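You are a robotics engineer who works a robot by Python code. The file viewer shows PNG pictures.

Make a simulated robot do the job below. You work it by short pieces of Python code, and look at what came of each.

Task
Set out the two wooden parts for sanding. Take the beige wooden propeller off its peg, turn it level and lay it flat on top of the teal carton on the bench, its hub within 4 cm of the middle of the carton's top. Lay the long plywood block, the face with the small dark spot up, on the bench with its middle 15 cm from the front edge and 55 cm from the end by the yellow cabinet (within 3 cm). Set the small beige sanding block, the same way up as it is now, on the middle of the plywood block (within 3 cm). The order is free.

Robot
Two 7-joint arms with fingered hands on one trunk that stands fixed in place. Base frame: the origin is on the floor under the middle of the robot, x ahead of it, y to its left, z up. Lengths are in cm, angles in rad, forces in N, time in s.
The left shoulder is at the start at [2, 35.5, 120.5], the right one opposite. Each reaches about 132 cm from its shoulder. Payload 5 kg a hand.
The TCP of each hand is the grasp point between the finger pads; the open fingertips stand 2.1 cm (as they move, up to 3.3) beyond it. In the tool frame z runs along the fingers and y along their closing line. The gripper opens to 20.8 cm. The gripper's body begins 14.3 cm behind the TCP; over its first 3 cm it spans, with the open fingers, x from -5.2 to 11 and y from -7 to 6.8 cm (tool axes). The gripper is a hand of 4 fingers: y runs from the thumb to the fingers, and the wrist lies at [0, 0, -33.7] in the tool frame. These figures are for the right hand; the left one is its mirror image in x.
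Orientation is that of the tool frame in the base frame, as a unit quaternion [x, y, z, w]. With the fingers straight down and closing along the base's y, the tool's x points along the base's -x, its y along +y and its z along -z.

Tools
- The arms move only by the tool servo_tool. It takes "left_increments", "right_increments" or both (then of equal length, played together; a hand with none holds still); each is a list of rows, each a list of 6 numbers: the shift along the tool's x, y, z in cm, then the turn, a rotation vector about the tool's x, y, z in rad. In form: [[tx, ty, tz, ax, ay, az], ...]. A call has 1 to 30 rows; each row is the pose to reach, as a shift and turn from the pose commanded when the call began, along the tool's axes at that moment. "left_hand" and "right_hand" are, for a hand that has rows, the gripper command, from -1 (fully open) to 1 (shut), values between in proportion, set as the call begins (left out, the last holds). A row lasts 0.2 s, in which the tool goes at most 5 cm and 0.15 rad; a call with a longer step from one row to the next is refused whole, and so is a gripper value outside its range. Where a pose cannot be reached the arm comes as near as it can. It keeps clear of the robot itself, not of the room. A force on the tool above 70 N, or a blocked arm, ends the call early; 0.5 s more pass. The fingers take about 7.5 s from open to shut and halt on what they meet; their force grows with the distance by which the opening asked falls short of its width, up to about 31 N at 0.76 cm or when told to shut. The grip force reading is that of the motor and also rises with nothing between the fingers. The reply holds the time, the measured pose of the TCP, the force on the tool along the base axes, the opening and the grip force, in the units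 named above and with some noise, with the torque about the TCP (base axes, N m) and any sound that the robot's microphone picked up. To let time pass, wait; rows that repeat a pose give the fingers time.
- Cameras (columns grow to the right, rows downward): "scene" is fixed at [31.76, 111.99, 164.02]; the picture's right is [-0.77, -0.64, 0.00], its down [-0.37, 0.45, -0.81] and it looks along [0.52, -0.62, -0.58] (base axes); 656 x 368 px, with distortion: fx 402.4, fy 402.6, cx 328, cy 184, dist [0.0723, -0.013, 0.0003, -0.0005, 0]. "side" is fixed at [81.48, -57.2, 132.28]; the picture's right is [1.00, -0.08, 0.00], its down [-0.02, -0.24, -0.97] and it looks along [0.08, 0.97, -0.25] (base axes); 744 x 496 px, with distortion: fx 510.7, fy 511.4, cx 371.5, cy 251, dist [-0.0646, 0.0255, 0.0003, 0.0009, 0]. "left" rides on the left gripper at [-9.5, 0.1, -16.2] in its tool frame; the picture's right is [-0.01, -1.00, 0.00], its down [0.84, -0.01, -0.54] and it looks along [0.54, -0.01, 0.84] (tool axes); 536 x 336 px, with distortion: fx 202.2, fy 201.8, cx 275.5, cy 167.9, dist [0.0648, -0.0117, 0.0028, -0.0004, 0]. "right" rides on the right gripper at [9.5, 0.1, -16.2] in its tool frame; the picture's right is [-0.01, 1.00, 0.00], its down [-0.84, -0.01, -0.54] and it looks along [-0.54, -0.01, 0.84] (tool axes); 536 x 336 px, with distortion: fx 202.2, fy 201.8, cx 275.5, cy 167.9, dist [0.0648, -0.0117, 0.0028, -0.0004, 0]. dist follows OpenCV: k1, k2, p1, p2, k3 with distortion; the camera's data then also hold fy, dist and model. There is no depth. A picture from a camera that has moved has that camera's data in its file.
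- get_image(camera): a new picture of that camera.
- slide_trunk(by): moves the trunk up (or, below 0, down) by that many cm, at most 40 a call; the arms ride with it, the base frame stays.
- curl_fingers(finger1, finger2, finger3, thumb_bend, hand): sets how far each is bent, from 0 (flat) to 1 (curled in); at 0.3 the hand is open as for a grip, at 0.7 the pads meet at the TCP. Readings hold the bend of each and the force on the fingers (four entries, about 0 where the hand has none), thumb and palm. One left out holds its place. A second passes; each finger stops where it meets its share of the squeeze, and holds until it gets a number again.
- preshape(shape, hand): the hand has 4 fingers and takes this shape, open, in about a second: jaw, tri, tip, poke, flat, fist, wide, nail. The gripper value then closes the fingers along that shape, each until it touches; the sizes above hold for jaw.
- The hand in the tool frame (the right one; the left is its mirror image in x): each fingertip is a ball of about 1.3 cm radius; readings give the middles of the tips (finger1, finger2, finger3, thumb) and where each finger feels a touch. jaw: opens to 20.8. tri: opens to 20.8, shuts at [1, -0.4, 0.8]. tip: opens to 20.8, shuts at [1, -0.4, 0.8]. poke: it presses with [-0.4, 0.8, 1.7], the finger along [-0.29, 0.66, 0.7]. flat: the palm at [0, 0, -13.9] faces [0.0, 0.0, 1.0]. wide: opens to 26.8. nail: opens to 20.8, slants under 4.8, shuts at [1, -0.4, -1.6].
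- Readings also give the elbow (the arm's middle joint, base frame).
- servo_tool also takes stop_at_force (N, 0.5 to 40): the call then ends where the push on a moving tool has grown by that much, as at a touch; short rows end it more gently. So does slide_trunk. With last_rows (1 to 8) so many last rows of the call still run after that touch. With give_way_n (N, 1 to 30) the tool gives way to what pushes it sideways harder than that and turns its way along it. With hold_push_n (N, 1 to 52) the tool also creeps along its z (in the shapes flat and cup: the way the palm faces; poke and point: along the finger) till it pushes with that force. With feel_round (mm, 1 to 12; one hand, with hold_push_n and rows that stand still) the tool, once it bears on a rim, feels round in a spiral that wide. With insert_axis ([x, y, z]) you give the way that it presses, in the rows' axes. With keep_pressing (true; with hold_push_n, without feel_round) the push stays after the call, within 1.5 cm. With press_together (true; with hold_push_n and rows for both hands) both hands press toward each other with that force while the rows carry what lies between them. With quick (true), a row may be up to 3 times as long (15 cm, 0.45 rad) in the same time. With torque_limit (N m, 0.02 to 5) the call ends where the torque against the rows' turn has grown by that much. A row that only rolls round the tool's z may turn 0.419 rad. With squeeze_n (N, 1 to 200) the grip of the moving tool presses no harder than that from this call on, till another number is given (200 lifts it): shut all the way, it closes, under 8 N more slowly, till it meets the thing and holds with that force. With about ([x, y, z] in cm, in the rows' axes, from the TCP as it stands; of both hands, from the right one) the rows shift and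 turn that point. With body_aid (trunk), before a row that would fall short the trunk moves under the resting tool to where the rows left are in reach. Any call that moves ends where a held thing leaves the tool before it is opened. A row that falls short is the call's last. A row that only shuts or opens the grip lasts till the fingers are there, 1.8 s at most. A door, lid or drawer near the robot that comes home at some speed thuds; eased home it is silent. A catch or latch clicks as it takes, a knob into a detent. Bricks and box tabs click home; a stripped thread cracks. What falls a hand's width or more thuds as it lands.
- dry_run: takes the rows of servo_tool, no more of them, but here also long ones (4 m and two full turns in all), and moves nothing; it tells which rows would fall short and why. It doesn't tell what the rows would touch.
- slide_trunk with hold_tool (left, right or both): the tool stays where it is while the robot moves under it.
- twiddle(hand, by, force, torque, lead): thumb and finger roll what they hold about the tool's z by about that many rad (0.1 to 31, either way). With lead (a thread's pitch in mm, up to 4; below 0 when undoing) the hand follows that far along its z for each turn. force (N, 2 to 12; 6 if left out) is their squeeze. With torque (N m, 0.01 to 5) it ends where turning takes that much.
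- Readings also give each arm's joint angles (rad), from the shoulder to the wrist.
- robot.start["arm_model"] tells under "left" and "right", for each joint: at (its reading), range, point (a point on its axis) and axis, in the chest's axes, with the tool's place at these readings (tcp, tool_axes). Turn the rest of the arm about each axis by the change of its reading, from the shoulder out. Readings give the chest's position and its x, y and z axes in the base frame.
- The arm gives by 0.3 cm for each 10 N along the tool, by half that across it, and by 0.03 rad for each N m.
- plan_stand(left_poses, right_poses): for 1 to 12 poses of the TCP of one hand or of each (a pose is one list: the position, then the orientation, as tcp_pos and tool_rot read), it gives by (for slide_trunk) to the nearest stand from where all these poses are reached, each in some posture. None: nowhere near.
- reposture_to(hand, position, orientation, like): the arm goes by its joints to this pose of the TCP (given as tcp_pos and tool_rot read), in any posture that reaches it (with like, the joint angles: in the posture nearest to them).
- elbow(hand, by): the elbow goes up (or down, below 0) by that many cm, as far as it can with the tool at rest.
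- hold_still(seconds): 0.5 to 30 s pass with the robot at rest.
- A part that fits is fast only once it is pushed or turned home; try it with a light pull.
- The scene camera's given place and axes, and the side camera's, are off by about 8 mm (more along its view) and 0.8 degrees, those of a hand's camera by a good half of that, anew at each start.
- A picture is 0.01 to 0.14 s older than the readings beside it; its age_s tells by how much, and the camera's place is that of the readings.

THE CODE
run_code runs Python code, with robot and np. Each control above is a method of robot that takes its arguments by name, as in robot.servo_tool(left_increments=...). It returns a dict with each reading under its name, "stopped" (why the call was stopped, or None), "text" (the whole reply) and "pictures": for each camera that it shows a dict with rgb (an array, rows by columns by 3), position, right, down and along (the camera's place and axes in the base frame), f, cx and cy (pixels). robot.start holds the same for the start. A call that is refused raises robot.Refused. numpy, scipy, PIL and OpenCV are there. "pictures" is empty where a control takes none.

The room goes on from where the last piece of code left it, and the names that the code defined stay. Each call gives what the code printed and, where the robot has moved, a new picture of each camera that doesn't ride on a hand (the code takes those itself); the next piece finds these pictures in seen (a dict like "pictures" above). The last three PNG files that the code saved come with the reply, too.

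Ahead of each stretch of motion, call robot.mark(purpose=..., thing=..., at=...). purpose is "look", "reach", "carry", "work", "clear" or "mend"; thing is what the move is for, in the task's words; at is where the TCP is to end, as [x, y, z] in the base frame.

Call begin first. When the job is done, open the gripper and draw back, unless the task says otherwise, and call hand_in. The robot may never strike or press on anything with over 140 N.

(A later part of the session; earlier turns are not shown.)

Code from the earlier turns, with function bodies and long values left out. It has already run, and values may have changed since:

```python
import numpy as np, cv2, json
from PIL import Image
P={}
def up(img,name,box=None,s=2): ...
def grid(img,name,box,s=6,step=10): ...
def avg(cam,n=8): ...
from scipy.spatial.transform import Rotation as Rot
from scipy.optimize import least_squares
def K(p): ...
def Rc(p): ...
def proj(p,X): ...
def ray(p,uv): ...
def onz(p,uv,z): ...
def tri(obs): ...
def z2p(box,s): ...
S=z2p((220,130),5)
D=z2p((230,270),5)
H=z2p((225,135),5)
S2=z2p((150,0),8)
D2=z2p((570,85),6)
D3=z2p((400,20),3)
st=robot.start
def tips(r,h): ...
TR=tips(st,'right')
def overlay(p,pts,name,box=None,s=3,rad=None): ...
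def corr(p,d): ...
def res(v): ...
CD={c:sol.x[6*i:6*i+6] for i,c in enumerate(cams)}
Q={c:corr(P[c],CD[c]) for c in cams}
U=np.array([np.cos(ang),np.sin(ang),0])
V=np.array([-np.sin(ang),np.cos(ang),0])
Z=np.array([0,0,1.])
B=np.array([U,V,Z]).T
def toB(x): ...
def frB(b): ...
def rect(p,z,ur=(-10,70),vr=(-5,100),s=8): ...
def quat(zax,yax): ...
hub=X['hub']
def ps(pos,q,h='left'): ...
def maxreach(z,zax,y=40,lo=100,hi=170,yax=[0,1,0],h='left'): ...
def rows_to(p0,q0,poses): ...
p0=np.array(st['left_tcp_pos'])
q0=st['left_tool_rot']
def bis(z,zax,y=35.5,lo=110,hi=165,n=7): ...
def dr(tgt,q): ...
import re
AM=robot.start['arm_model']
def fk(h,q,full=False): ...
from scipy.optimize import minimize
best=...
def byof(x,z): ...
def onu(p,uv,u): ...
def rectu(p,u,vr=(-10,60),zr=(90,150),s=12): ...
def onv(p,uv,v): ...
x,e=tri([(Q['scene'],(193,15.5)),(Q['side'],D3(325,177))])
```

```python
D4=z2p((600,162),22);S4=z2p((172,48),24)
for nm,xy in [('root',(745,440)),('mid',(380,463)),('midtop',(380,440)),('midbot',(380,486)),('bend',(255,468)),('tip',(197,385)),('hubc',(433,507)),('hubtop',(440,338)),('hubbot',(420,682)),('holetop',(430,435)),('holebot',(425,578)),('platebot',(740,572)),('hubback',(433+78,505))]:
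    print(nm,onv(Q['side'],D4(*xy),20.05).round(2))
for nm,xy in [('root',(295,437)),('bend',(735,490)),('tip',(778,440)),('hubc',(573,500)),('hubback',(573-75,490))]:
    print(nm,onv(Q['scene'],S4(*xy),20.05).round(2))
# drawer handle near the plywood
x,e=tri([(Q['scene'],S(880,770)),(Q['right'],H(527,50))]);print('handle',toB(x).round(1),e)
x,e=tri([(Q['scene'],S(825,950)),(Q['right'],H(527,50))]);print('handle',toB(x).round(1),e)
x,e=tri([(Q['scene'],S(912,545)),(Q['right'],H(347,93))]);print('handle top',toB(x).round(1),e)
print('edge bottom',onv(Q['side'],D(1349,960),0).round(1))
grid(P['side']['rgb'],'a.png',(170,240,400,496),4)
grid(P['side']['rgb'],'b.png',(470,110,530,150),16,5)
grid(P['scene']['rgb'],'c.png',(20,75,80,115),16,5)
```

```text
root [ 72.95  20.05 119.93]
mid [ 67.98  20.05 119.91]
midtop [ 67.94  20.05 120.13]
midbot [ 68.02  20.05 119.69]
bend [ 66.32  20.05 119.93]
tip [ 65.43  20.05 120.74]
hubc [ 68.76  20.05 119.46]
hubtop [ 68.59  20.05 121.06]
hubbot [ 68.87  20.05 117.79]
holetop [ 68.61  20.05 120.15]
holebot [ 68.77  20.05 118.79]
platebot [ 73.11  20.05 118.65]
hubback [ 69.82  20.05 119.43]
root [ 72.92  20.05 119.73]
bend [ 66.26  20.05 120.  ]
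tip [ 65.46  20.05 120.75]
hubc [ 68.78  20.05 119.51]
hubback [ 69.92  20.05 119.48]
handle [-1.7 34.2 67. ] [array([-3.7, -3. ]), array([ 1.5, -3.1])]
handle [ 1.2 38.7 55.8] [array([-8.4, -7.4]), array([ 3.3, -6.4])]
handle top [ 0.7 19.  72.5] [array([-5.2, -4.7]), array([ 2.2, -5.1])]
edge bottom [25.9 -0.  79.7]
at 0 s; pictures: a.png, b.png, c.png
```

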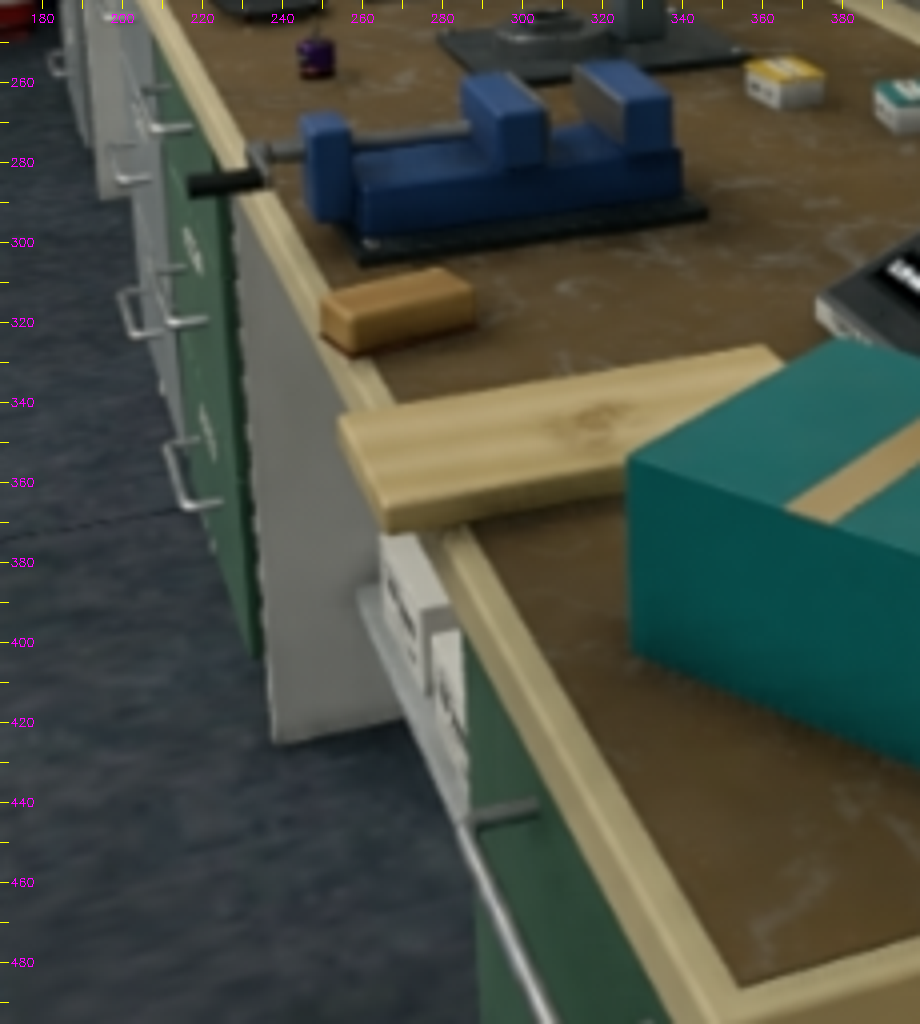

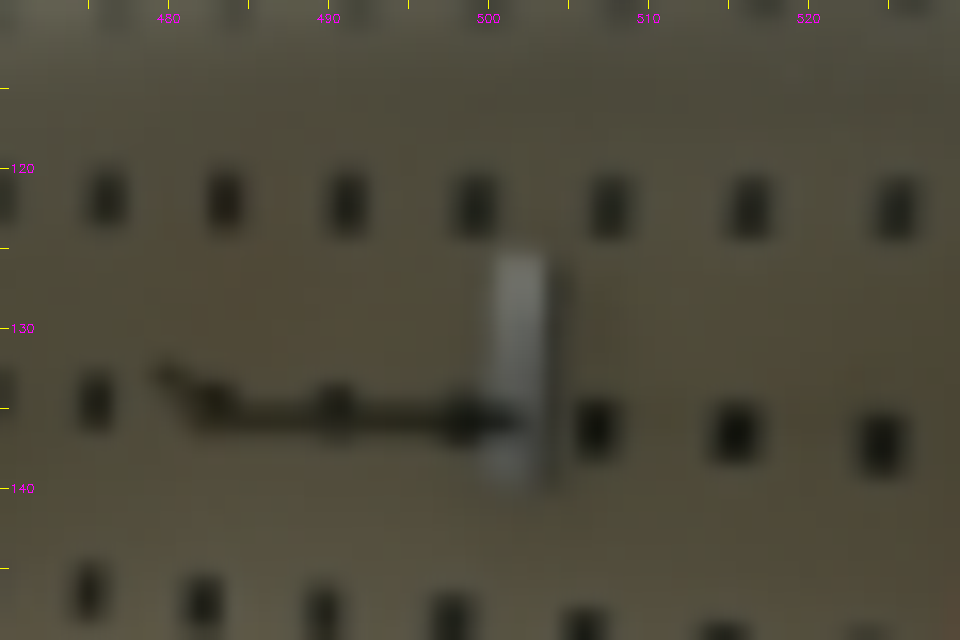

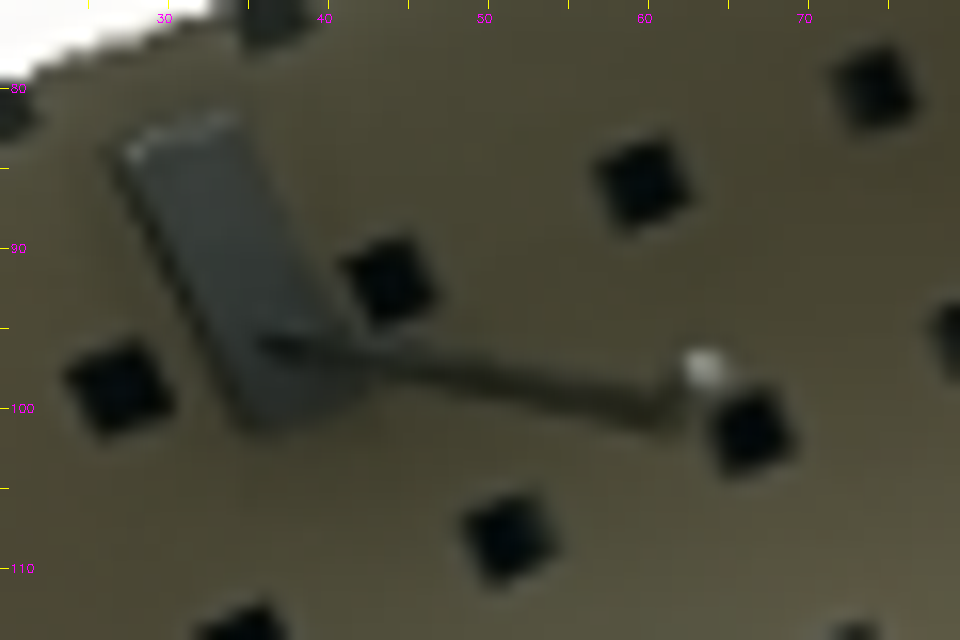

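```python
CH=np.array([0,0,120.59]);RG=np.array(AM['left']['range'])
def ik(pos,q,seed,elb=None,w=0.02):
    Rt=Rot.from_quat(q).as_matrix()
    def f(j):
        p,R,pts=fk('left',j,True)
        r=np.r_[p+CH-pos,30*Rot.from_matrix(Rt.T@R).as_rotvec(),w*(j-seed)]
        if elb is not None: r=np.r_[r,0.01*(pts[3]+CH-elb)]
        return r
    s=least_squares(f,np.clip(seed,RG[:,0]+.01,RG[:,1]-.01),bounds=(RG[:,0],RG[:,1]))
    return s.x,np.linalg.norm(s.fun[:6]),fk('left',s.x,True)[2][3]+CH
np.set_printoptions(suppress=True,linewidth=160)
j0=np.array(st['left_joint angles']);print(j0)
rng=np.random.default_rng(0)
for nm,y in [('y up',Z),('y down',-Z)]:
    q=quat(U,y);found=[]
    for i in range(25):
        seed=RG[:,0]+rng.random(7)*(RG[:,1]-RG[:,0]);seed[1]=0.7
        j,e,el=ik(frB([-12,44.75,83]),q,seed,elb=np.array([5,72,88]),w=0.001)
        if e<0.1 and j[1]<1.5 and not any(np.abs(j-f).max()<0.3 for f in found): found.append(j)
    for j in found:
        print(nm,j.round(2))
        jj=j
        for b in [(-3,44.75,83),(-3,44,100),(10,38,108),(30,30,112),(45,28,112),(54,28,112),(54,20,117)]:
            jj,e,el=ik(frB(b),q,jj,w=0.3);print('    ',b,jj.round(2),round(e,2),el.round(0))
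```

```text
[ 0.147  2.204  0.408  1.955 -0.757  1.77  -0.527]
y up [ 0.07  0.86 -1.01  2.35  2.05  1.51 -1.59]
     (-3, 44.75, 83) [ 0.17  0.87 -0.94  2.24  2.19  1.41 -1.56] 0.0 [10. 73. 86.]
     (-3, 44, 100) [ 0.35  0.89 -0.84  2.49  2.46  1.55 -1.85] 0.0 [16. 73. 89.]
     (10, 38, 108) [ 0.63  0.75 -0.78  2.26  2.69  1.47 -1.99] 0.0 [27. 68. 91.]
     (30, 30, 112) [ 0.9   0.54 -0.79  1.73  2.77  1.21 -2.02] 0.0 [39. 60. 95.]
     (45, 28, 112) [ 1.07  0.41 -0.81  1.26  2.75  0.93 -1.96] 0.0 [ 45.  53. 100.]
     (54, 28, 112) [ 1.2   0.3  -0.82  0.86  2.69  0.71 -1.88] 0.0 [ 49.  48. 105.]
     (54, 20, 117) [ 1.31  0.16 -0.83  0.69  2.67  0.71 -1.88] 0.0 [ 52.  41. 110.]
y up [ 0.07  0.86 -1.01  2.35 -1.09 -1.51  1.55]
     (-3, 44.75, 83) [ 0.17  0.87 -0.94  2.24 -0.95 -1.41  1.58] 0.0 [10. 73. 86.]
     (-3, 44, 100) [ 0.35  0.89 -0.84  2.49 -0.68 -1.55  1.29] 0.0 [16. 73. 89.]
     (10, 38, 108) [ 0.63  0.75 -0.78  2.26 -0.45 -1.47  1.15] 0.0 [27. 68. 91.]
     (30, 30, 112) [ 0.9   0.54 -0.79  1.73 -0.38 -1.21  1.12] 0.0 [39. 60. 95.]
     (45, 28, 112) [ 1.07  0.41 -0.81  1.25 -0.39 -0.93  1.18] 0.0 [ 45.  53. 100.]
     (54, 28, 112) [ 1.2   0.3  -0.82  0.86 -0.45 -0.71  1.26] 0.0 [ 49.  48. 105.]
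     (54, 20, 117) [ 1.31  0.16 -0.83  0.69 -0.47 -0.71  1.26] 0.0 [ 52.  41. 110.]
y down [ 0.07  0.86 -1.01  2.35 -1.09 -1.51 -1.59]
     (-3, 44.75, 83) [ 0.17  0.87 -0.94  2.24 -0.95 -1.41 -1.56] 0.0 [10. 73. 86.]
     (-3, 44, 100) [ 0.35  0.89 -0.84  2.49 -0.68 -1.55 -1.85] 0.0 [16. 73. 89.]
     (10, 38, 108) [ 0.63  0.75 -0.78  2.26 -0.45 -1.47 -1.99] 0.0 [27. 68. 91.]
     (30, 30, 112) [ 0.9   0.54 -0.79  1.73 -0.38 -1.21 -2.02] 0.0 [39. 60. 95.]
     (45, 28, 112) [ 1.07  0.41 -0.81  1.25 -0.39 -0.93 -1.96] 0.0 [ 45.  53. 100.]
     (54, 28, 112) [ 1.2   0.3  -0.82  0.86 -0.45 -0.71 -1.88] 0.0 [ 49.  48. 105.]
     (54, 20, 117) [ 1.31  0.16 -0.83  0.69 -0.47 -0.71 -1.88] 0.0 [ 52.  41. 110.]
y down [ 0.07  0.86 -1.01  2.35  2.05  1.51  1.55]
     (-3, 44.75, 83) [ 0.17  0.87 -0.94  2.24  2.19  1.41  1.58] 0.0 [10. 73. 86.]
     (-3, 44, 100) [ 0.35  0.89 -0.84  2.49  2.46  1.55  1.29] 0.0 [16. 73. 89.]
     (10, 38, 108) [ 0.63  0.75 -0.78  2.26  2.69  1.47  1.15] 0.0 [27. 68. 91.]
     (30, 30, 112) [ 0.9   0.54 -0.79  1.73  2.77  1.21  1.12] 0.0 [39. 60. 95.]
     (45, 28, 112) [ 1.07  0.41 -0.81  1.26  2.75  0.93  1.18] 0.0 [ 45.  53. 100.]
     (54, 28, 112) [ 1.2   0.3  -0.82  0.86  2.69  0.71  1.26] 0.0 [ 49.  48. 105.]
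     (54, 20, 117) [ 1.31  0.16 -0.83  0.69  2.67  0.71  1.26] 0.0 [ 52.  41. 110.]
at 0 s; pictures: none, as the robot has not moved
```

```python
cands={'upB':(Z,[0.07,0.86,-1.01,2.35,-1.09,-1.51,1.55]),'dnB':(-Z,[0.07,0.86,-1.01,2.35,-1.09,-1.51,-1.59]),'upA':(Z,[0.07,0.86,-1.01,2.35,2.05,1.51,-1.59]),'dnA':(-Z,[0.07,0.86,-1.01,2.35,2.05,1.51,1.55])}
def pitchq(q,a,ax=None): return (Rot.from_rotvec(a*(V if ax is None else ax))*Rot.from_quat(q)).as_quat()
for nm,(y,j) in cands.items():
    j=np.array(j);q=quat(U,y)
    for b,a in [((-18,46,88),0.2),((-14,50,95),0.45),((-12,55,105),0.6)]:
        j1,e,el=ik(frB(b),pitchq(q,a),j,w=0.3)
        path=np.array([fk('left',j0+(j1-j0)*t)[0]+CH for t in np.linspace(0,1,21)])
        d=path[-1]-path[0];d/=np.linalg.norm(d);dev=np.linalg.norm(np.cross(path-path[0],d),axis=1)
        print(nm,b,j1.round(2),round(e,2),'dev',dev.max().round(1),'zmin',path[:,2].min().round(1),'umax',toB(path)[:,0].max().round(1), path[::5].round(0).tolist())
    jj=j
    for t in np.linspace(0,1,6): jj,e,el=ik(frB((-12+23*t,46,83+12*t)),pitchq(q,t*np.pi/2),jj,w=0.3)
    print('   top-down',jj.round(2),round(e,2),el.round(0))
```

```text
upB (-18, 46, 88) [ 0.06  0.82 -1.01  2.51 -1.   -1.66  1.36] 3.7 dev 21.8 zmin 85.8 umax -1.4 [[41.0, 54.0, 130.0], [59.0, 45.0, 113.0], [69.0, 37.0, 105.0], [68.0, 37.0, 98.0], [53.0, 39.0, 86.0]]
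upB (-14, 50, 95) [ 0.39  0.66 -0.75  2.51 -0.39 -2.01  1.03] 10.15 dev 29.5 zmin 91.9 umax 8.3 [[41.0, 54.0, 130.0], [60.0, 40.0, 125.0], [73.0, 41.0, 129.0], [76.0, 49.0, 115.0], [61.0, 43.0, 92.0]]
upB (-12, 55, 105) [ 0.83  1.07 -0.43  2.51  0.86 -2.01  1.2 ] 8.03 dev 36.0 zmin 106.5 umax 7.8 [[41.0, 54.0, 130.0], [54.0, 34.0, 140.0], [66.0, 43.0, 154.0], [73.0, 55.0, 134.0], [60.0, 51.0, 106.0]]
   top-down [ 1.24  0.74 -0.85  1.44  1.23 -2.01  0.87] 0.01 [ 40.  68. 110.]
dnB (-18, 46, 88) [ 0.05  0.82 -1.01  2.51 -1.   -1.66 -1.78] 3.69 dev 21.8 zmin 85.8 umax -1.4 [[41.0, 54.0, 130.0], [59.0, 45.0, 113.0], [69.0, 37.0, 105.0], [68.0, 37.0, 98.0], [53.0, 39.0, 86.0]]
dnB (-14, 50, 95) [ 0.39  0.66 -0.75  2.51 -0.39 -2.01 -2.11] 10.16 dev 29.5 zmin 91.9 umax 8.3 [[41.0, 54.0, 130.0], [60.0, 40.0, 125.0], [73.0, 41.0, 129.0], [76.0, 49.0, 115.0], [61.0, 43.0, 92.0]]
dnB (-12, 55, 105) [ 0.83  1.07 -0.43  2.51  0.86 -2.01 -1.94] 8.04 dev 36.0 zmin 106.5 umax 7.8 [[41.0, 54.0, 130.0], [54.0, 34.0, 140.0], [66.0, 43.0, 154.0], [73.0, 55.0, 134.0], [60.0, 51.0, 106.0]]
   top-down [ 1.24  0.74 -0.85  1.44  1.23 -2.01 -2.28] 0.01 [ 40.  68. 110.]
upA (-18, 46, 88) [-0.    0.79 -0.95  2.51  2.13  1.61 -1.8 ] 3.7 dev 21.8 zmin 85.8 umax -11.7 [[41.0, 54.0, 130.0], [27.0, 40.0, 125.0], [30.0, 44.0, 136.0], [48.0, 55.0, 122.0], [53.0, 39.0, 86.0]]
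upA (-14, 50, 95) [ 0.25  0.51 -0.58  2.51  2.62  1.92 -2.31] 10.16 dev 21.9 zmin 91.9 umax -4.2 [[41.0, 54.0, 130.0], [23.0, 40.0, 132.0], [24.0, 56.0, 145.0], [47.0, 71.0, 126.0], [61.0, 43.0, 92.0]]
upA (-12, 55, 105) [ 0.42  0.12  0.04  2.51  2.86  2.01 -3.  ] 10.98 dev 31.7 zmin 102.2 umax -1.7 [[41.0, 54.0, 130.0], [19.0, 41.0, 137.0], [13.0, 66.0, 147.0], [38.0, 85.0, 124.0], [64.0, 51.0, 102.0]]
   top-down [ 1.63  0.17  0.27  0.03  2.86  1.98 -2.99] 13.19 [ 52.  45. 127.]
dnA (-18, 46, 88) [-0.    0.79 -0.95  2.51  2.13  1.61  1.34] 3.69 dev 21.8 zmin 85.8 umax -11.7 [[41.0, 54.0, 130.0], [27.0, 40.0, 125.0], [30.0, 44.0, 136.0], [48.0, 55.0, 122.0], [53.0, 39.0, 86.0]]
dnA (-14, 50, 95) [ 0.25  0.51 -0.58  2.51  2.62  1.91  0.83] 10.16 dev 21.9 zmin 91.9 umax -4.2 [[41.0, 54.0, 130.0], [23.0, 40.0, 132.0], [24.0, 56.0, 145.0], [47.0, 71.0, 126.0], [61.0, 43.0, 92.0]]
dnA (-12, 55, 105) [ 0.7  -0.4   0.32  2.51  2.39  2.01 -0.58] 8.43 dev 34.8 zmin 104.0 umax -5.3 [[41.0, 54.0, 130.0], [19.0, 42.0, 135.0], [7.0, 65.0, 138.0], [28.0, 82.0, 115.0], [61.0, 51.0, 105.0]]
   top-down [ 1.31 -0.4   0.97  1.42  1.91  2.01 -0.54] 0.48 [ 49.  18. 110.]
at 0 s; pictures: none, as the robot has not moved
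```

```python
handpts=np.array([[x,y,z] for x in (-4.3,4.3) for y in (-13,13) for z in (2.1,-3)]+[[-12,0,-16],[0,0,-34]])
def clear_bench(pos,R):
    b=toB(pos+handpts@R.T)
    du=np.maximum(-2.6-b[:,0],0);dz=np.maximum(b[:,2]-85,0);return np.hypot(du,dz).min()
y,j=cands['upB'];j=np.array(j);qT=quat(U,Z);out=[]
for u in [-18,-14,-11]:
  for v in [46,52,58]:
    for z in [84,90,96]:
      for a in [0,-0.15]:
        for yaw in [0,-0.2]:
            qq=(Rot.from_rotvec(yaw*Z)*Rot.from_quat(pitchq(qT,a))).as_quat()
            j1,e,el=ik(frB((u,v,z)),qq,j,w=0.3)
            if e>0.1 or j1[3]>2.45: continue
            F=[fk('left',j0+(j1-j0)*t) for t in np.linspace(0,1,21)];path=np.array([f[0]+CH for f in F])
            d=path[-1]-path[0];d/=np.linalg.norm(d);dev=np.linalg.norm(np.cross(path-path[0],d),axis=1).max()
            cl=min(clear_bench(f[0]+CH,f[1]) for f in F)
            out.append((round(dev,1),round(cl,1),u,v,z,a,yaw,j1.round(2)))
for o in sorted(out,key=lambda o:-o[1]):
    if o[0]<19: print(o)
```

```text
(np.float64(16.7), np.float64(0.0), -14, 46, 84, 0, -0.2, array([ 0.02,  1.08, -1.03,  2.42, -1.11, -1.35,  1.71]))
(np.float64(18.2), np.float64(0.0), -14, 46, 84, -0.15, -0.2, array([ 0.02,  1.04, -1.08,  2.31, -1.31, -1.37,  1.82]))
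(np.float64(18.9), np.float64(0.0), -14, 46, 90, -0.15, 0, array([ 0.06,  0.9 , -1.02,  2.41, -1.24, -1.54,  1.54]))
(np.float64(15.5), np.float64(0.0), -14, 46, 90, -0.15, -0.2, array([ 0.04,  1.09, -1.03,  2.44, -1.24, -1.38,  1.73]))
(np.float64(17.7), np.float64(0.0), -14, 52, 84, 0, -0.2, array([-0.03,  1.24, -1.03,  2.43, -1.13, -1.36,  1.88]))
(np.float64(16.9), np.float64(0.0), -14, 52, 90, -0.15, -0.2, array([-0.01,  1.25, -1.03,  2.44, -1.26, -1.41,  1.89]))
(np.float64(18.8), np.float64(0.0), -14, 58, 90, -0.15, -0.2, array([-0.05,  1.41, -1.06,  2.43, -1.28, -1.46,  2.07]))
(np.float64(16.3), np.float64(0.0), -11, 46, 84, 0, -0.2, array([ 0.06,  1.08, -1.  ,  2.39, -1.05, -1.31,  1.72]))
(np.float64(17.3), np.float64(0.0), -11, 46, 84, -0.15, -0.2, array([ 0.06,  1.05, -1.05,  2.28, -1.27, -1.33,  1.84]))
(np.float64(18.4), np.float64(0.0), -11, 46, 90, -0.15, 0, array([ 0.09,  0.91, -0.99,  2.38, -1.19, -1.51,  1.56]))
(np.float64(14.9), np.float64(0.0), -11, 46, 90, -0.15, -0.2, array([ 0.07,  1.09, -1.  ,  2.4 , -1.19, -1.34,  1.75]))
(np.float64(17.1), np.float64(0.0), -11, 52, 84, 0, -0.2, array([ 0.  ,  1.24, -1.  ,  2.4 , -1.08, -1.32,  1.89]))
(np.float64(18.1), np.float64(0.0), -11, 52, 84, -0.15, -0.2, array([ 0.01,  1.18, -1.04,  2.29, -1.29, -1.36,  1.97]))
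(np.float64(16.2), np.float64(0.0), -11, 52, 90, -0.15, -0.2, array([ 0.02,  1.25, -1.  ,  2.41, -1.21, -1.37,  1.91]))
(np.float64(18.4), np.float64(0.0), -11, 58, 84, 0, -0.2, array([-0.03,  1.39, -1.03,  2.39, -1.12, -1.34,  2.06]))
(np.float64(18.0), np.float64(0.0), -11, 58, 90, -0.15, -0.2, array([-0.01,  1.41, -1.03,  2.4 , -1.23, -1.41,  2.08]))
at 0 s; pictures: none, as the robot has not moved
```

```python
rtips=np.vstack([TR,TR+[0,0,15]])
for nm in ['upB','upA','dnA']:
  y,j=cands[nm];j=np.array(j);qq0=quat(U,y);out=[]
  for u,z in [(-14,84),(-11,90),(-8,96),(-5,100),(-3,104),(0,108),(0,112)]:
    for v in [40,46,52]:
      for a in [0,-0.15]:
        for yaw in [0,-0.2]:
            qq=(Rot.from_rotvec(yaw*Z)*Rot.from_quat(pitchq(qq0,a))).as_quat()
            j1,e,el=ik(frB((u,v,z)),qq,j,w=0.3)
            if e>0.1 or j1[3]>2.46: continue
            F=[fk('left',j0+(j1-j0)*t) for t in np.linspace(0,1,21)];path=np.array([f[0]+CH for f in F])
            d=path[-1]-path[0];d/=np.linalg.norm(d);dev=np.linalg.norm(np.cross(path-path[0],d),axis=1).max()
            cl=min(clear_bench(f[0]+CH,f[1]) for f in F)
            cr=min(np.linalg.norm((f[0]+CH+handpts@f[1].T)[:,None]-rtips[None],axis=2).min() for f in F)
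            out.append((float(round(dev,1)),float(round(cl,1)),float(round(cr,1)),u,v,z,a,yaw,j1.round(2)))
  print(nm)
  for o in [o for o in sorted(out,key=lambda o:-o[1]) if o[0]<19.5][:10]: print(o)
```

```text
upB
(15.6, 13.7, 18.0, 0, 40, 112, -0.15, 0, array([ 0.54,  0.79, -0.82,  2.46, -0.68, -1.55,  1.15]))
(15.3, 9.7, 19.9, 0, 40, 108, -0.15, 0, array([ 0.47,  0.79, -0.84,  2.42, -0.75, -1.51,  1.21]))
(15.3, 5.9, 21.1, -3, 40, 104, -0.15, 0, array([ 0.39,  0.79, -0.89,  2.43, -0.87, -1.52,  1.25]))
(15.5, 2.5, 23.5, -5, 40, 100, -0.15, 0, array([ 0.32,  0.78, -0.92,  2.41, -0.97, -1.51,  1.31]))
(11.9, 2.5, 21.9, -5, 40, 100, -0.15, -0.2, array([ 0.28,  0.98, -0.91,  2.46, -0.89, -1.3 ,  1.48]))
(16.2, 0.6, 25.7, -8, 40, 96, -0.15, 0, array([ 0.24,  0.77, -0.97,  2.39, -1.08, -1.51,  1.36]))
(16.9, 0.6, 25.6, -8, 46, 96, -0.15, 0, array([ 0.17,  0.93, -0.92,  2.44, -1.05, -1.5 ,  1.47]))
(16.5, 0.0, 28.2, -14, 40, 84, 0, -0.2, array([ 0.08,  0.93, -1.06,  2.39, -1.09, -1.36,  1.58]))
(18.2, 0.0, 29.2, -14, 40, 84, -0.15, -0.2, array([ 0.08,  0.91, -1.1 ,  2.29, -1.3 , -1.36,  1.7 ]))
(16.7, 0.0, 28.3, -14, 46, 84, 0, -0.2, array([ 0.02,  1.08, -1.03,  2.42, -1.11, -1.35,  1.71]))
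upA
(18.9, 2.4, 24.8, -14, 40, 84, 0, 0, array([ 0.1 ,  0.74, -1.05,  2.35,  2.01,  1.55, -1.7 ]))
(19.0, 2.4, 24.1, -14, 52, 84, -0.15, 0, array([-0.02,  1.02, -1.03,  2.32,  1.85,  1.54, -1.38]))
(18.2, 2.3, 24.4, -14, 46, 84, -0.15, 0, array([ 0.03,  0.88, -1.06,  2.29,  1.84,  1.53, -1.5 ]))
(17.1, 2.1, 24.9, -14, 40, 84, -0.15, 0, array([ 0.09,  0.74, -1.09,  2.25,  1.83,  1.53, -1.59]))
(18.9, 1.8, 22.3, -14, 52, 84, -0.15, -0.2, array([-0.03,  1.18, -1.07,  2.32,  1.81,  1.4 , -1.18]))
(18.4, 1.7, 22.7, -14, 46, 84, -0.15, -0.2, array([ 0.02,  1.04, -1.08,  2.31,  1.83,  1.37, -1.32]))
(17.5, 1.5, 23.2, -14, 40, 84, -0.15, -0.2, array([ 0.08,  0.91, -1.1 ,  2.29,  1.84,  1.36, -1.44]))
(18.9, 0.3, 24.7, -11, 40, 90, -0.15, 0, array([ 0.16,  0.76, -1.03,  2.33,  1.94,  1.51, -1.69]))
dnA
(19.0, 2.3, 23.2, -14, 52, 84, -0.15, 0, array([-0.02,  1.02, -1.03,  2.32,  1.85,  1.54,  1.76]))
(18.2, 2.2, 23.3, -14, 46, 84, -0.15, 0, array([ 0.03,  0.88, -1.06,  2.29,  1.84,  1.53,  1.65]))
(17.1, 2.0, 23.5, -14, 40, 84, -0.15, 0, array([ 0.09,  0.74, -1.08,  2.24,  1.83,  1.53,  1.55]))
(18.9, 1.8, 23.9, -14, 40, 84, 0, 0, array([ 0.1 ,  0.74, -1.05,  2.35,  2.01,  1.55,  1.44]))
(18.4, 1.7, 21.6, -14, 46, 84, -0.15, -0.2, array([ 0.02,  1.04, -1.08,  2.31,  1.83,  1.37,  1.82]))
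(18.9, 1.7, 22.5, -14, 52, 84, -0.15, -0.2, array([-0.03,  1.18, -1.07,  2.32,  1.81,  1.4 ,  1.96]))
(17.5, 1.5, 21.3, -14, 40, 84, -0.15, -0.2, array([ 0.08,  0.91, -1.1 ,  2.29,  1.84,  1.36,  1.7 ]))
(18.9, 0.0, 23.6, -11, 40, 90, -0.15, 0, array([ 0.15,  0.76, -1.03,  2.33,  1.94,  1.51,  1.45]))
at 0 s; pictures: none, as the robot has not moved
```

```python
L=lambda a:[float(x) for x in a]
def show(r):
    global cur; cur=r
    R=Rot.from_quat(r['left_tool_rot']).as_matrix()
    print('stop',r['stopped'],'| t',r['clock'],'| B',toB(r['left_tcp_pos']).round(2),'zax',(B.T@R[:,2]).round(3),'yax',(B.T@R[:,1]).round(3))
    print('  F',r['left_ft_force'],'T',r['left_wrist_torque'],'w',r['left_gripper_width'],'grip',r['left_finger_force'],r['left_finger forces'])
    print('  tips',r['left_fingertips'],'\n  j',r['left_joint angles'],'elb',r['left_elbow'],'chest',r['chest position'])
qq=pitchq(qT,-0.15);pp=frB((0,41,110))
j1,e,el=ik(pp,qq,np.array(cands['upB'][1]),w=0.3);print(j1,e)
robot.mark(purpose='reach',thing='long plywood block',at=L(frB((-2.9,44.75,83))))
r=robot.reposture_to(hand='left',position=L(pp),orientation=L(qq),like=L(j1));show(r);print(r['text'])
cp,cq=pp,qq
views=[(r,avg('left',4),avg('scene',4),avg('side',4))]
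up(views[-1][1]['rgb'],'a.png',s=2)
qs=quat([1,0.055,0],Z)
print(robot.dry_run(left_increments=rows_to(cp,cq,[([125,42,119.4],qs),(hub,qs)]))['text'])
print(robot.dry_run(left_increments=rows_to(cp,cq,[(frB(b),qT) for b in [(-8,44,95),(-9,44.75,83),(-3,44.75,83),(-10,44.75,83),(0,44,95),(30,30,112),(54,28,112),(54,20,119)]]))['text'])
```

```text
[ 0.49504967  0.81747769 -0.82018353  2.44989403 -0.70619797 -1.52377331  1.19358493] 0.0040416557093138974
Traceback (most recent call last):
  File "code21", line 12, in <module>
    r=robot.reposture_to(hand='left',position=L(pp),orientation=L(qq),like=L(j1));show(r);print(r['text'])
Refused: it found no way there; nothing moved
at 0 s; pictures: scene, side
```

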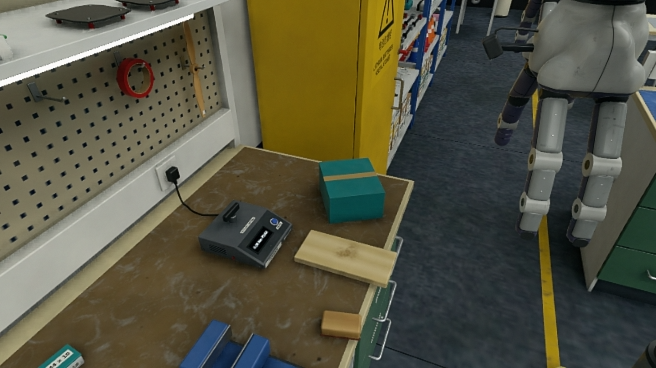

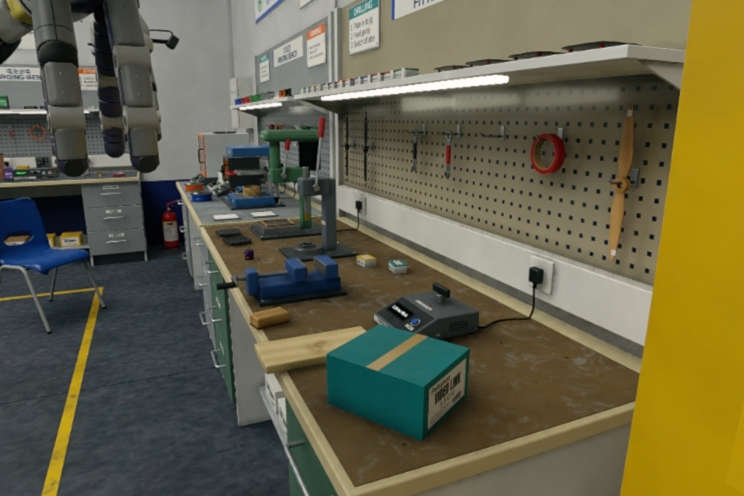

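```python
def evalswing(ja,jb):
    F=[fk('left',ja+(jb-ja)*t) for t in np.linspace(0,1,31)];path=np.array([f[0]+CH for f in F])
    d=path[-1]-path[0];Ln=np.linalg.norm(d);d/=Ln;s=np.clip((path-path[0])@d,0,Ln);dev=np.linalg.norm(path-path[0]-np.outer(s,d),axis=1).max()
    cl=min(clear_bench(f[0]+CH,f[1]) for f in F)
    cr=min(np.linalg.norm((f[0]+CH+handpts@f[1].T)[:,None]-rtips[None],axis=2).min() for f in F)
    return [float(round(x,1)) for x in (dev,min(path[0,2],path[-1,2])-path[:,2].min(),cl,cr)],path
e,path=evalswing(j0,j1);print(e,toB(path[::3]).round(0).tolist());print(ps(pp,qq))
j=np.array(cands['upB'][1])
for u,z in [(2,108),(5,108),(5,112),(8,110),(12,112)]:
  for v in [42,48]:
    for a in [0,-0.15,-0.3]:
        qq=pitchq(qT,a);j1,e,el=ik(frB((u,v,z)),qq,j,w=0.3)
        print(u,v,z,a,round(e,1),j1.round(2),evalswing(j0,j1)[0],ps(frB((u,v,z)),qq))
```

```text
[15.6, 0.0, 11.7, 18.6] [[-24.0, 63.0, 130.0], [-18.0, 57.0, 125.0], [-12.0, 50.0, 123.0], [-8.0, 45.0, 123.0], [-4.0, 41.0, 124.0], [-0.0, 39.0, 126.0], [3.0, 39.0, 126.0], [5.0, 39.0, 125.0], [5.0, 40.0, 121.0], [4.0, 41.0, 116.0], [-0.0, 41.0, 110.0]]
by: 0.0
2 42 108 0 0.0 [ 0.54  0.84 -0.77  2.45 -0.48 -1.57  1.16] [19.4, 0.0, 10.0, 17.7] by: 0.0
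2 42 108 -0.15 0.0 [ 0.47  0.85 -0.81  2.4  -0.71 -1.47  1.26] [15.5, 0.0, 9.7, 20.2] by: 0.0
2 42 108 -0.3 0.0 [ 0.42  0.85 -0.85  2.33 -0.94 -1.39  1.37] [12.4, 0.0, 9.7, 24.0] by: 0.0
2 48 108 0 0.0 [ 0.46  1.02 -0.7   2.5  -0.42 -1.51  1.28] [20.5, 0.0, 10.0, 16.3] by: 0.0
2 48 108 -0.15 0.0 [ 0.4   1.02 -0.75  2.45 -0.67 -1.43  1.38] [16.9, 0.0, 9.7, 19.3] by: 0.0
2 48 108 -0.3 0.0 [ 0.35  1.01 -0.79  2.37 -0.91 -1.38  1.49] [13.7, 0.0, 9.7, 23.4] by: 0.0
5 42 108 0 0.0 [ 0.56  0.84 -0.76  2.39 -0.45 -1.52  1.18] [19.3, 0.0, 10.0, 19.1] by: 0.0
5 42 108 -0.15 0.0 [ 0.5   0.85 -0.8   2.35 -0.68 -1.43  1.28] [15.5, 0.0, 9.7, 21.6] by: 0.0
5 42 108 -0.3 0.0 [ 0.45  0.85 -0.84  2.28 -0.91 -1.36  1.4 ] [12.4, 0.0, 9.7, 25.3] by: 0.0
5 48 108 0 0.0 [ 0.49  1.01 -0.7   2.44 -0.39 -1.46  1.29] [20.3, 0.0, 10.0, 17.6] by: 0.0
5 48 108 -0.15 0.0 [ 0.43  1.01 -0.74  2.39 -0.64 -1.39  1.39] [16.7, 0.0, 9.7, 20.5] by: 0.0
5 48 108 -0.3 0.0 [ 0.38  1.   -0.78  2.32 -0.88 -1.33  1.5 ] [13.4, 0.0, 9.7, 24.7] by: 0.0
5 42 112 0 0.0 [ 0.62  0.83 -0.73  2.42 -0.38 -1.57  1.12] [20.0, 0.0, 14.0, 18.0] by: 0.0
5 42 112 -0.15 0.0 [ 0.56  0.85 -0.78  2.38 -0.6  -1.46  1.22] [15.8, 0.0, 13.7, 19.8] by: 0.0
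5 42 112 -0.3 0.0 [ 0.5   0.86 -0.81  2.32 -0.83 -1.37  1.33] [12.1, 0.0, 13.7, 23.0] by: 0.0
5 48 112 0 0.0 [ 0.56  1.01 -0.66  2.46 -0.3  -1.5   1.23] [21.0, 0.0, 14.0, 16.7] by: 0.0
5 48 112 -0.15 0.0 [ 0.49  1.02 -0.71  2.42 -0.55 -1.41  1.33] [17.1, 0.0, 13.7, 18.7] by: 0.0
5 48 112 -0.3 0.0 [ 0.43  1.01 -0.75  2.36 -0.8  -1.35  1.44] [13.5, 0.0, 13.7, 22.2] by: 0.0
8 42 110 0 0.0 [ 0.62  0.84 -0.74  2.35 -0.39 -1.49  1.17] [19.5, 0.0, 12.0, 19.8] by: 0.0
8 42 110 -0.15 0.0 [ 0.56  0.85 -0.78  2.3  -0.62 -1.4   1.27] [15.5, 0.0, 11.7, 21.9] by: 0.0
8 42 110 -0.3 0.0 [ 0.51  0.85 -0.82  2.24 -0.85 -1.32  1.39] [12.2, 0.0, 11.7, 25.5] by: 0.0
8 48 110 0 0.0 [ 0.55  1.01 -0.68  2.39 -0.33 -1.43  1.26] [20.4, 0.0, 12.0, 18.5] by: 0.0
8 48 110 -0.15 0.0 [ 0.49  1.01 -0.72  2.35 -0.57 -1.35  1.37] [16.6, 0.0, 11.7, 20.9] by: 0.0
8 48 110 -0.3 0.0 [ 0.44  0.99 -0.76  2.28 -0.82 -1.3   1.49] [13.2, 0.0, 11.7, 24.7] by: 0.0
12 42 112 0 0.0 [ 0.68  0.84 -0.72  2.27 -0.33 -1.45  1.15] [19.8, 0.0, 14.0, 21.3] by: 0.0
12 42 112 -0.15 0.0 [ 0.62  0.85 -0.77  2.24 -0.55 -1.35  1.26] [15.7, 0.0, 13.7, 23.1] by: 0.0
12 42 112 -0.3 0.0 [ 0.57  0.85 -0.8   2.17 -0.79 -1.28  1.39] [12.1, 0.0, 13.7, 26.3] by: 0.0
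12 48 112 0 0.0 [ 0.62  0.99 -0.67  2.31 -0.27 -1.38  1.24] [20.4, 0.0, 14.0, 20.0] by: 0.0
12 48 112 -0.15 0.0 [ 0.56  1.   -0.71  2.27 -0.51 -1.3   1.35] [16.5, 0.0, 13.7, 22.1] by: 0.0
12 48 112 -0.3 0.0 [ 0.51  0.98 -0.75  2.21 -0.76 -1.24  1.48] [12.8, 0.0, 13.7, 25.4] by: 0.0
at 0 s; pictures: scene, side
```

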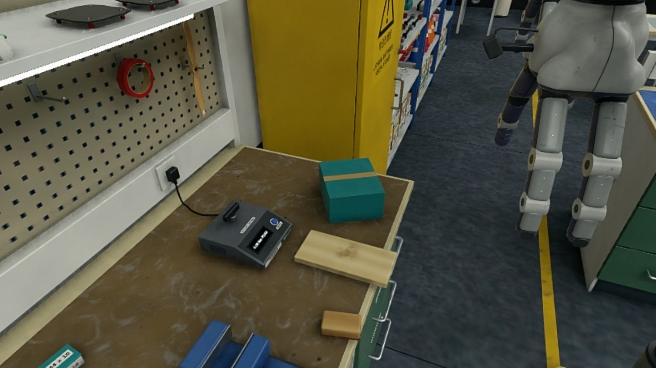

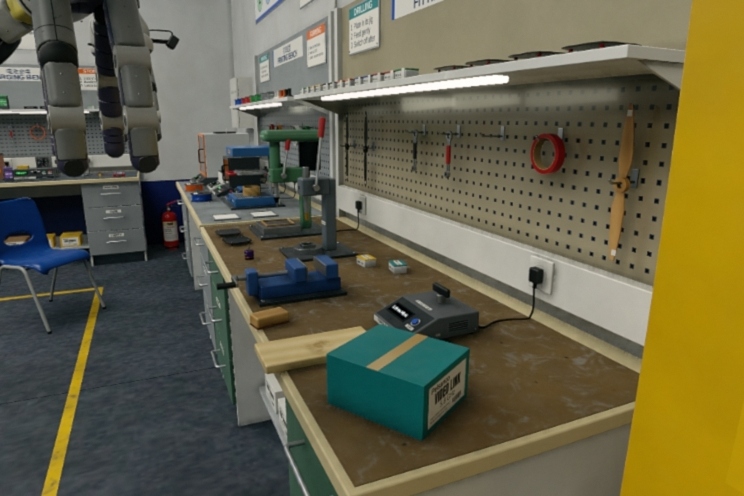

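```python
done=False
for b,a in [((2,44,108),-0.3),((5,48,108),-0.3),((8,48,110),-0.3),((12,48,112),-0.3)]:
    qq=pitchq(qT,a);pp=frB(b)
    j1,e,el=ik(pp,qq,np.array(cands['upB'][1]),w=0.3)
    try:
        r=robot.reposture_to(hand='left',position=L(pp),orientation=L(qq),like=L(j1));done=True;break
    except robot.Refused as ex: print(b,ex)
if done:
    print(b,j1.round(2));show(r)
    cp,cq=pp,qq
    views=[(r,avg('left',4),avg('scene',4),avg('side',4))]
    up(views[-1][1]['rgb'],'a.png',s=2)
    qs=quat([1,0.055,0],Z)
    print(robot.dry_run(left_increments=rows_to(cp,cq,[([125,42,119.4],qs),(hub,qs)]))['text'])
    print(robot.dry_run(left_increments=rows_to(cp,cq,[(frB(b),qT) for b in [(-8,44,95),(-9,44.75,83),(-3,44.75,83),(-10,44.75,83),(0,44,95),(30,30,112),(54,28,112),(54,20,119)]]))['text'])
```

```text
(2, 44, 108) it found no way there; nothing moved
(5, 48, 108) it found no way there; nothing moved
(8, 48, 110) it found no way there; nothing moved
(12, 48, 112) it found no way there; nothing moved
at 0 s; pictures: scene, side
```

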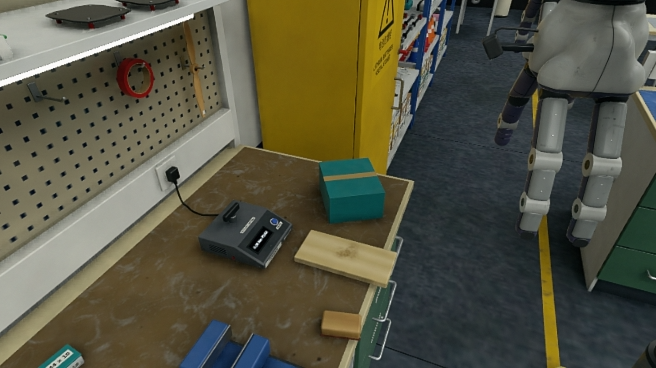

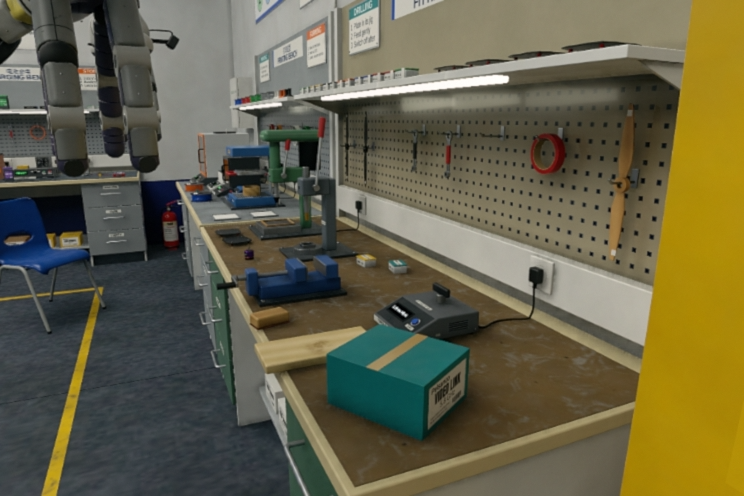

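```python
from scipy.spatial.transform import Slerp
ra=np.array(AM['right']['at'])
for sg in [[1,1,1,1,1,1,1],[1,1,-1,1,-1,1,-1],[1,1,1,1,1,1,-1]]:
    print(fk('left',ra*sg)[0].round(1),AM['right']['tcp'])
def ev2(ja,jb):
    ts=np.linspace(0,1,21);F=[fk('left',ja+(jb-ja)*t,True) for t in ts];path=np.array([f[0]+CH for f in F])
    d=np.linalg.norm(path-(path[0]+np.outer(ts,path[-1]-path[0])),axis=1).max()
    Rs=Rot.from_matrix([f[1] for f in F]);a=(Slerp([0,1],Rs[[0,-1]])(ts).inv()*Rs).magnitude().max()
    return round(d,1),round(a,2),np.abs(jb-ja).max().round(2),F
e=ev2(j0,j1);print(e[:3])
for f in e[3][::2]: print((f[0]+CH).round(0),'elb',(f[2][3]+CH).round(0),'wr',(f[2][5]+CH).round(0),'z',f[1][:,2].round(2),'y',f[1][:,1].round(2))
```

```text
[57.1  0.   9.2] [57.1, -0.01, 9.17]
[40.8 89.1 -0.1] [57.1, -0.01, 9.17]
[57.1  0.   9.2] [57.1, -0.01, 9.17]
(np.float64(16.2), np.float64(3.13), np.float64(3.01))
[ 41.  54. 130.] elb [  1.  76. 152.] wr [ 41.  54. 164.] z [-0. -0. -1.] y [-0.47  0.88 -0.  ]
[ 48.  51. 126.] elb [  1.  79. 147.] wr [ 42.  60. 158.] z [ 0.19 -0.27 -0.95] y [-0.64  0.7  -0.32]
[ 56.  48. 124.] elb [  1.  82. 141.] wr [ 44.  64. 151.] z [ 0.37 -0.48 -0.8 ] y [-0.73  0.39 -0.57]
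[ 63.  46. 124.] elb [  2.  85. 135.] wr [ 45.  67. 144.] z [ 0.53 -0.62 -0.58] y [-0.74 -0.01 -0.67]
[ 69.  45. 125.] elb [  4.  86. 129.] wr [ 46.  68. 136.] z [ 0.66 -0.67 -0.32] y [-0.69 -0.4  -0.6 ]
[ 74.  46. 126.] elb [  5.  86. 122.] wr [ 48.  67. 129.] z [ 0.77 -0.63 -0.07] y [-0.61 -0.7  -0.37]
[ 78.  47. 126.] elb [  8.  86. 116.] wr [ 49.  64. 121.] z [ 0.85 -0.51  0.14] y [-0.51 -0.86 -0.04]
[ 80.  49. 125.] elb [ 10.  85. 110.] wr [ 50.  60. 115.] z [ 0.9  -0.33  0.29] y [-0.41 -0.85  0.33]
[ 81.  51. 122.] elb [ 13.  83. 105.] wr [ 50.  54. 110.] z [ 0.92 -0.11  0.37] y [-0.34 -0.68  0.65]
[ 81.  51. 118.] elb [ 16.  80. 100.] wr [ 50.  48. 105.] z [0.92 0.11 0.36] y [-0.29 -0.41  0.86]
[ 79.  51. 112.] elb [19. 77. 95.] wr [ 49.  41. 102.] z [0.9  0.31 0.3 ] y [-0.28 -0.1   0.96]
at 0 s; pictures: none, as the robot has not moved
```

```python
opts=[]
for nm,y,j in [('dnB',-Z,cands['dnB'][1]),('midB',-V,[0.07,0.86,-1.01,2.35,-1.09,-1.51,0]),('upA',Z,cands['upA'][1]),('dnA',-Z,cands['dnA'][1])]:
  for b,a in [((0,44,104),-0.3),((2,44,108),-0.3),((2,44,108),-0.15),((8,48,110),-0.3)]:
    qq=pitchq(quat(U,y),a);j1,e,el=ik(frB(b),qq,np.array(j),w=0.3)
    print(nm,b,a,j1.round(2),evalswing(j0,j1)[0],[float(x) for x in ev2(j0,j1)[:3]]);opts.append((nm,b,qq,j1))
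```

```text
dnB (0, 44, 104) -0.3 [ 0.33  0.9  -0.87  2.33 -1.02 -1.4  -1.68] [13.1, 0.0, 5.7, 23.9] [19.0, 0.73, 3.17]
dnB (2, 44, 108) -0.3 [ 0.4   0.9  -0.83  2.35 -0.93 -1.39 -1.73] [12.7, 0.0, 9.7, 22.8] [18.1, 0.76, 3.16]
dnB (2, 44, 108) -0.15 [ 0.45  0.9  -0.79  2.42 -0.7  -1.46 -1.85] [15.9, 0.0, 9.7, 20.2] [18.6, 0.89, 3.23]
dnB (8, 48, 110) -0.3 [ 0.44  1.   -0.76  2.28 -0.82 -1.3  -1.65] [13.1, 0.0, 11.7, 23.1] [17.2, 0.74, 3.07]
midB (0, 44, 104) -0.3 [ 0.34  0.9  -0.87  2.33 -1.02 -1.4  -0.11] [13.2, 0.0, 7.5, 25.8] [19.0, 0.35, 3.17]
midB (2, 44, 108) -0.3 [ 0.4   0.91 -0.83  2.35 -0.93 -1.39 -0.16] [12.7, 0.0, 9.7, 25.1] [18.1, 0.39, 3.16]
midB (2, 44, 108) -0.15 [ 0.45  0.91 -0.8   2.42 -0.7  -1.46 -0.28] [15.9, 0.0, 12.5, 22.9] [18.6, 0.54, 3.23]
midB (8, 48, 110) -0.3 [ 0.44  1.   -0.77  2.28 -0.82 -1.3  -0.08] [13.1, 0.0, 8.9, 25.1] [17.2, 0.36, 3.07]
upA (0, 44, 104) -0.3 [ 0.33  0.9  -0.87  2.33  2.12  1.4  -1.68] [20.5, 0.0, 5.7, 24.1] [34.6, 3.02, 2.88]
upA (2, 44, 108) -0.3 [ 0.4   0.9  -0.83  2.35  2.22  1.39 -1.73] [21.7, 0.0, 9.7, 24.1] [36.3, 3.0, 2.97]
upA (2, 44, 108) -0.15 [ 0.45  0.9  -0.79  2.42  2.45  1.46 -1.85] [24.4, 0.0, 9.7, 24.6] [40.4, 2.99, 3.2]
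upA (8, 48, 110) -0.3 [ 0.44  1.   -0.76  2.28  2.32  1.3  -1.65] [22.5, 0.0, 11.7, 23.4] [38.8, 3.01, 3.08]
dnA (0, 44, 104) -0.3 [ 0.33  0.9  -0.87  2.33  2.12  1.4   1.46] [20.5, 0.0, 5.7, 23.6] [34.6, 3.01, 2.88]
dnA (2, 44, 108) -0.3 [ 0.4   0.9  -0.83  2.35  2.21  1.39  1.41] [21.7, 0.0, 9.7, 23.4] [36.3, 3.02, 2.97]
dnA (2, 44, 108) -0.15 [ 0.45  0.9  -0.79  2.42  2.45  1.46  1.29] [24.4, 0.0, 9.7, 23.9] [40.4, 3.01, 3.2]
dnA (8, 48, 110) -0.3 [ 0.44  1.   -0.76  2.28  2.32  1.3   1.49] [22.5, 0.0, 11.7, 22.4] [38.8, 3.03, 3.08]
at 0 s; pictures: none, as the robot has not moved
```

```python
tries=[o for o in opts if o[0] in('dnB','midB') and o[1]!=(0,44,104)]
tries.sort(key=lambda o:(o[1][0],o[0]!='dnB'))
done=False
for nm,b,qq,j1 in tries:
    pp=frB(b)
    try:
        r=robot.reposture_to(hand='left',position=L(pp),orientation=L(qq),like=L(j1));done=True;break
    except robot.Refused as ex: print(nm,b,ex)
if done:
    print(nm,b,j1.round(2));show(r)
    cp,cq=pp,qq;qT=quat(U,-Z)
    views=[(r,avg('left',4),avg('scene',4),avg('side',4))]
    up(views[-1][1]['rgb'],'a.png',s=2)
    qs=quat([1,0.055,0],-Z)
    print(robot.dry_run(left_increments=rows_to(cp,cq,[([125,42,119.4],qs),(hub,qs)]))['text'])
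    print(robot.dry_run(left_increments=rows_to(cp,cq,[(frB(b),qT) for b in [(-8,44,95),(-9,44.75,83),(-3,44.75,83),(-10,44.75,83),(0,44,95),(30,30,112),(54,28,112),(54,20,119)]]))['text'])
```

```text
dnB (2, 44, 108) it found no way there; nothing moved
dnB (2, 44, 108) it found no way there; nothing moved
midB (2, 44, 108) it found no way there; nothing moved
midB (2, 44, 108) it found no way there; nothing moved
dnB (8, 48, 110) it found no way there; nothing moved
midB (8, 48, 110) it found no way there; nothing moved
at 0 s; pictures: scene, side
```

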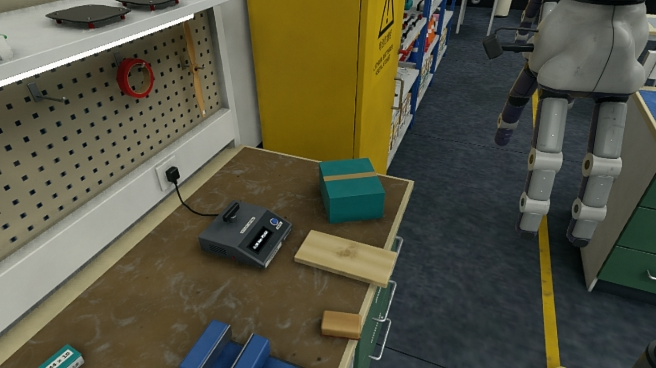

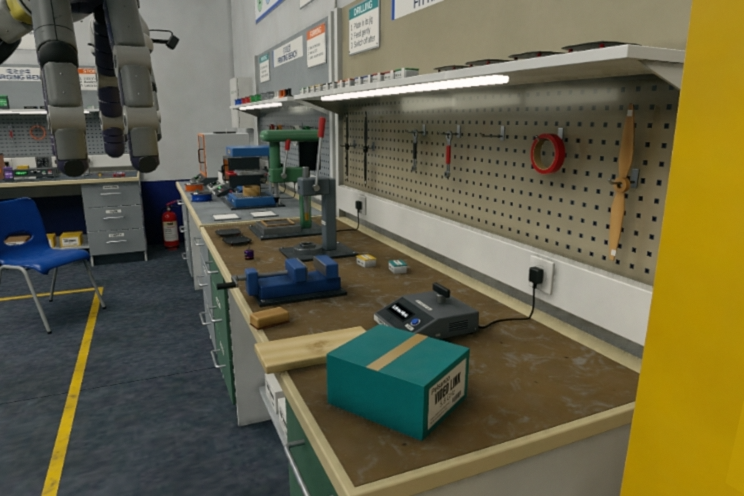

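```python
def drs(poses,p=None,q=None):
    try: return robot.dry_run(left_increments=rows_to(cp if p is None else p,cq if q is None else q,poses))['text'].split('\n')[0][:170]
    except robot.Refused as e: return 'REF '+str(e)
cp,cq=p0,np.array(q0)
for nm,b,qq,j1 in opts:
    if b not in [(0,44,104),(8,48,110)]: continue
    poses=[(f[0]+CH,Rot.from_matrix(f[1]).as_quat()) for f in [fk('left',j0+(j1-j0)*t) for t in np.linspace(0,1,13)[1:]]]
    for yy in ([Z,-Z] if nm=='midB' else [Z if nm[:2]=='up' else -Z]):
        qT=quat(U,yy)
        tail=[(frB(b_),qT) for b_ in [(-8,44,92),(-9,44.75,83),(0,44,95),(30,30,112),(54,28,112),(54,20,119)]]
        print(nm,b,yy[2],drs(poses+tail))
for yy in [Z,-Z]:
    qT=quat(U,yy)
    print('direct',yy[2],drs([(frB(b_),qT) for b_ in [(-12,44.75,83),(0,44,95),(30,30,112),(54,28,112),(54,20,119)]]))
```

```text
dnB (0, 44, 104) -1.0 every row is in reach
dnB (8, 48, 110) -1.0 every row is in reach
midB (0, 44, 104) 1.0 left hand would fall short: row 13, 14, 15, 16, 17, 18 (row 13: joint 2, 4, 7 at its end (1 is at the shoulder); short by 2.9 cm and 0.96 rad; another posture of the arm 
midB (0, 44, 104) -1.0 every row is in reach
midB (8, 48, 110) 1.0 left hand would fall short: row 13, 14, 15, 16, 17, 18 (row 13: joint 2, 4, 7 at its end (1 is at the shoulder); short by 4.5 cm and 0.925 rad; another posture of the arm
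midB (8, 48, 110) -1.0 every row is in reach
upA (0, 44, 104) 1.0 left hand would fall short: row 9, 10, 11, 12, 13, 14, 15, 16 (row 9: joint 3, 6 at its end (1 is at the shoulder); short by 2.4 cm and 1.361 rad; another posture of the 
upA (8, 48, 110) 1.0 left hand would fall short: row 9, 10, 11, 12, 13, 14, 15, 16, 17, 18 (row 9: joint 6 at its end (1 is at the shoulder); short by 7.7 cm and 4.084 rad; another posture of
dnA (0, 44, 104) -1.0 left hand would fall short: row 9 (row 9: joint 6 at its end (1 is at the shoulder); short by 8.2 cm and 4.747 rad; another posture of the arm reaches the last pose; with
dnA (8, 48, 110) -1.0 left hand would fall short: row 9 (row 9: joint 6 at its end (1 is at the shoulder); short by 8.9 cm and 4.765 rad; another posture of the arm reaches the last pose; with
direct 1.0 left hand would fall short: row 1, 2, 3, 4, 5 (row 1: joint 4 at its end (1 is at the shoulder); short by 31.5 cm and 1.326 rad; another posture of the arm reaches the la
direct -1.0 left hand would fall short: row 1, 2, 3 (row 1: joint 4 at its end (1 is at the shoulder); short by 33.4 cm and 1.292 rad; another posture of the arm reaches the last pos
at 0 s; pictures: scene, side
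```

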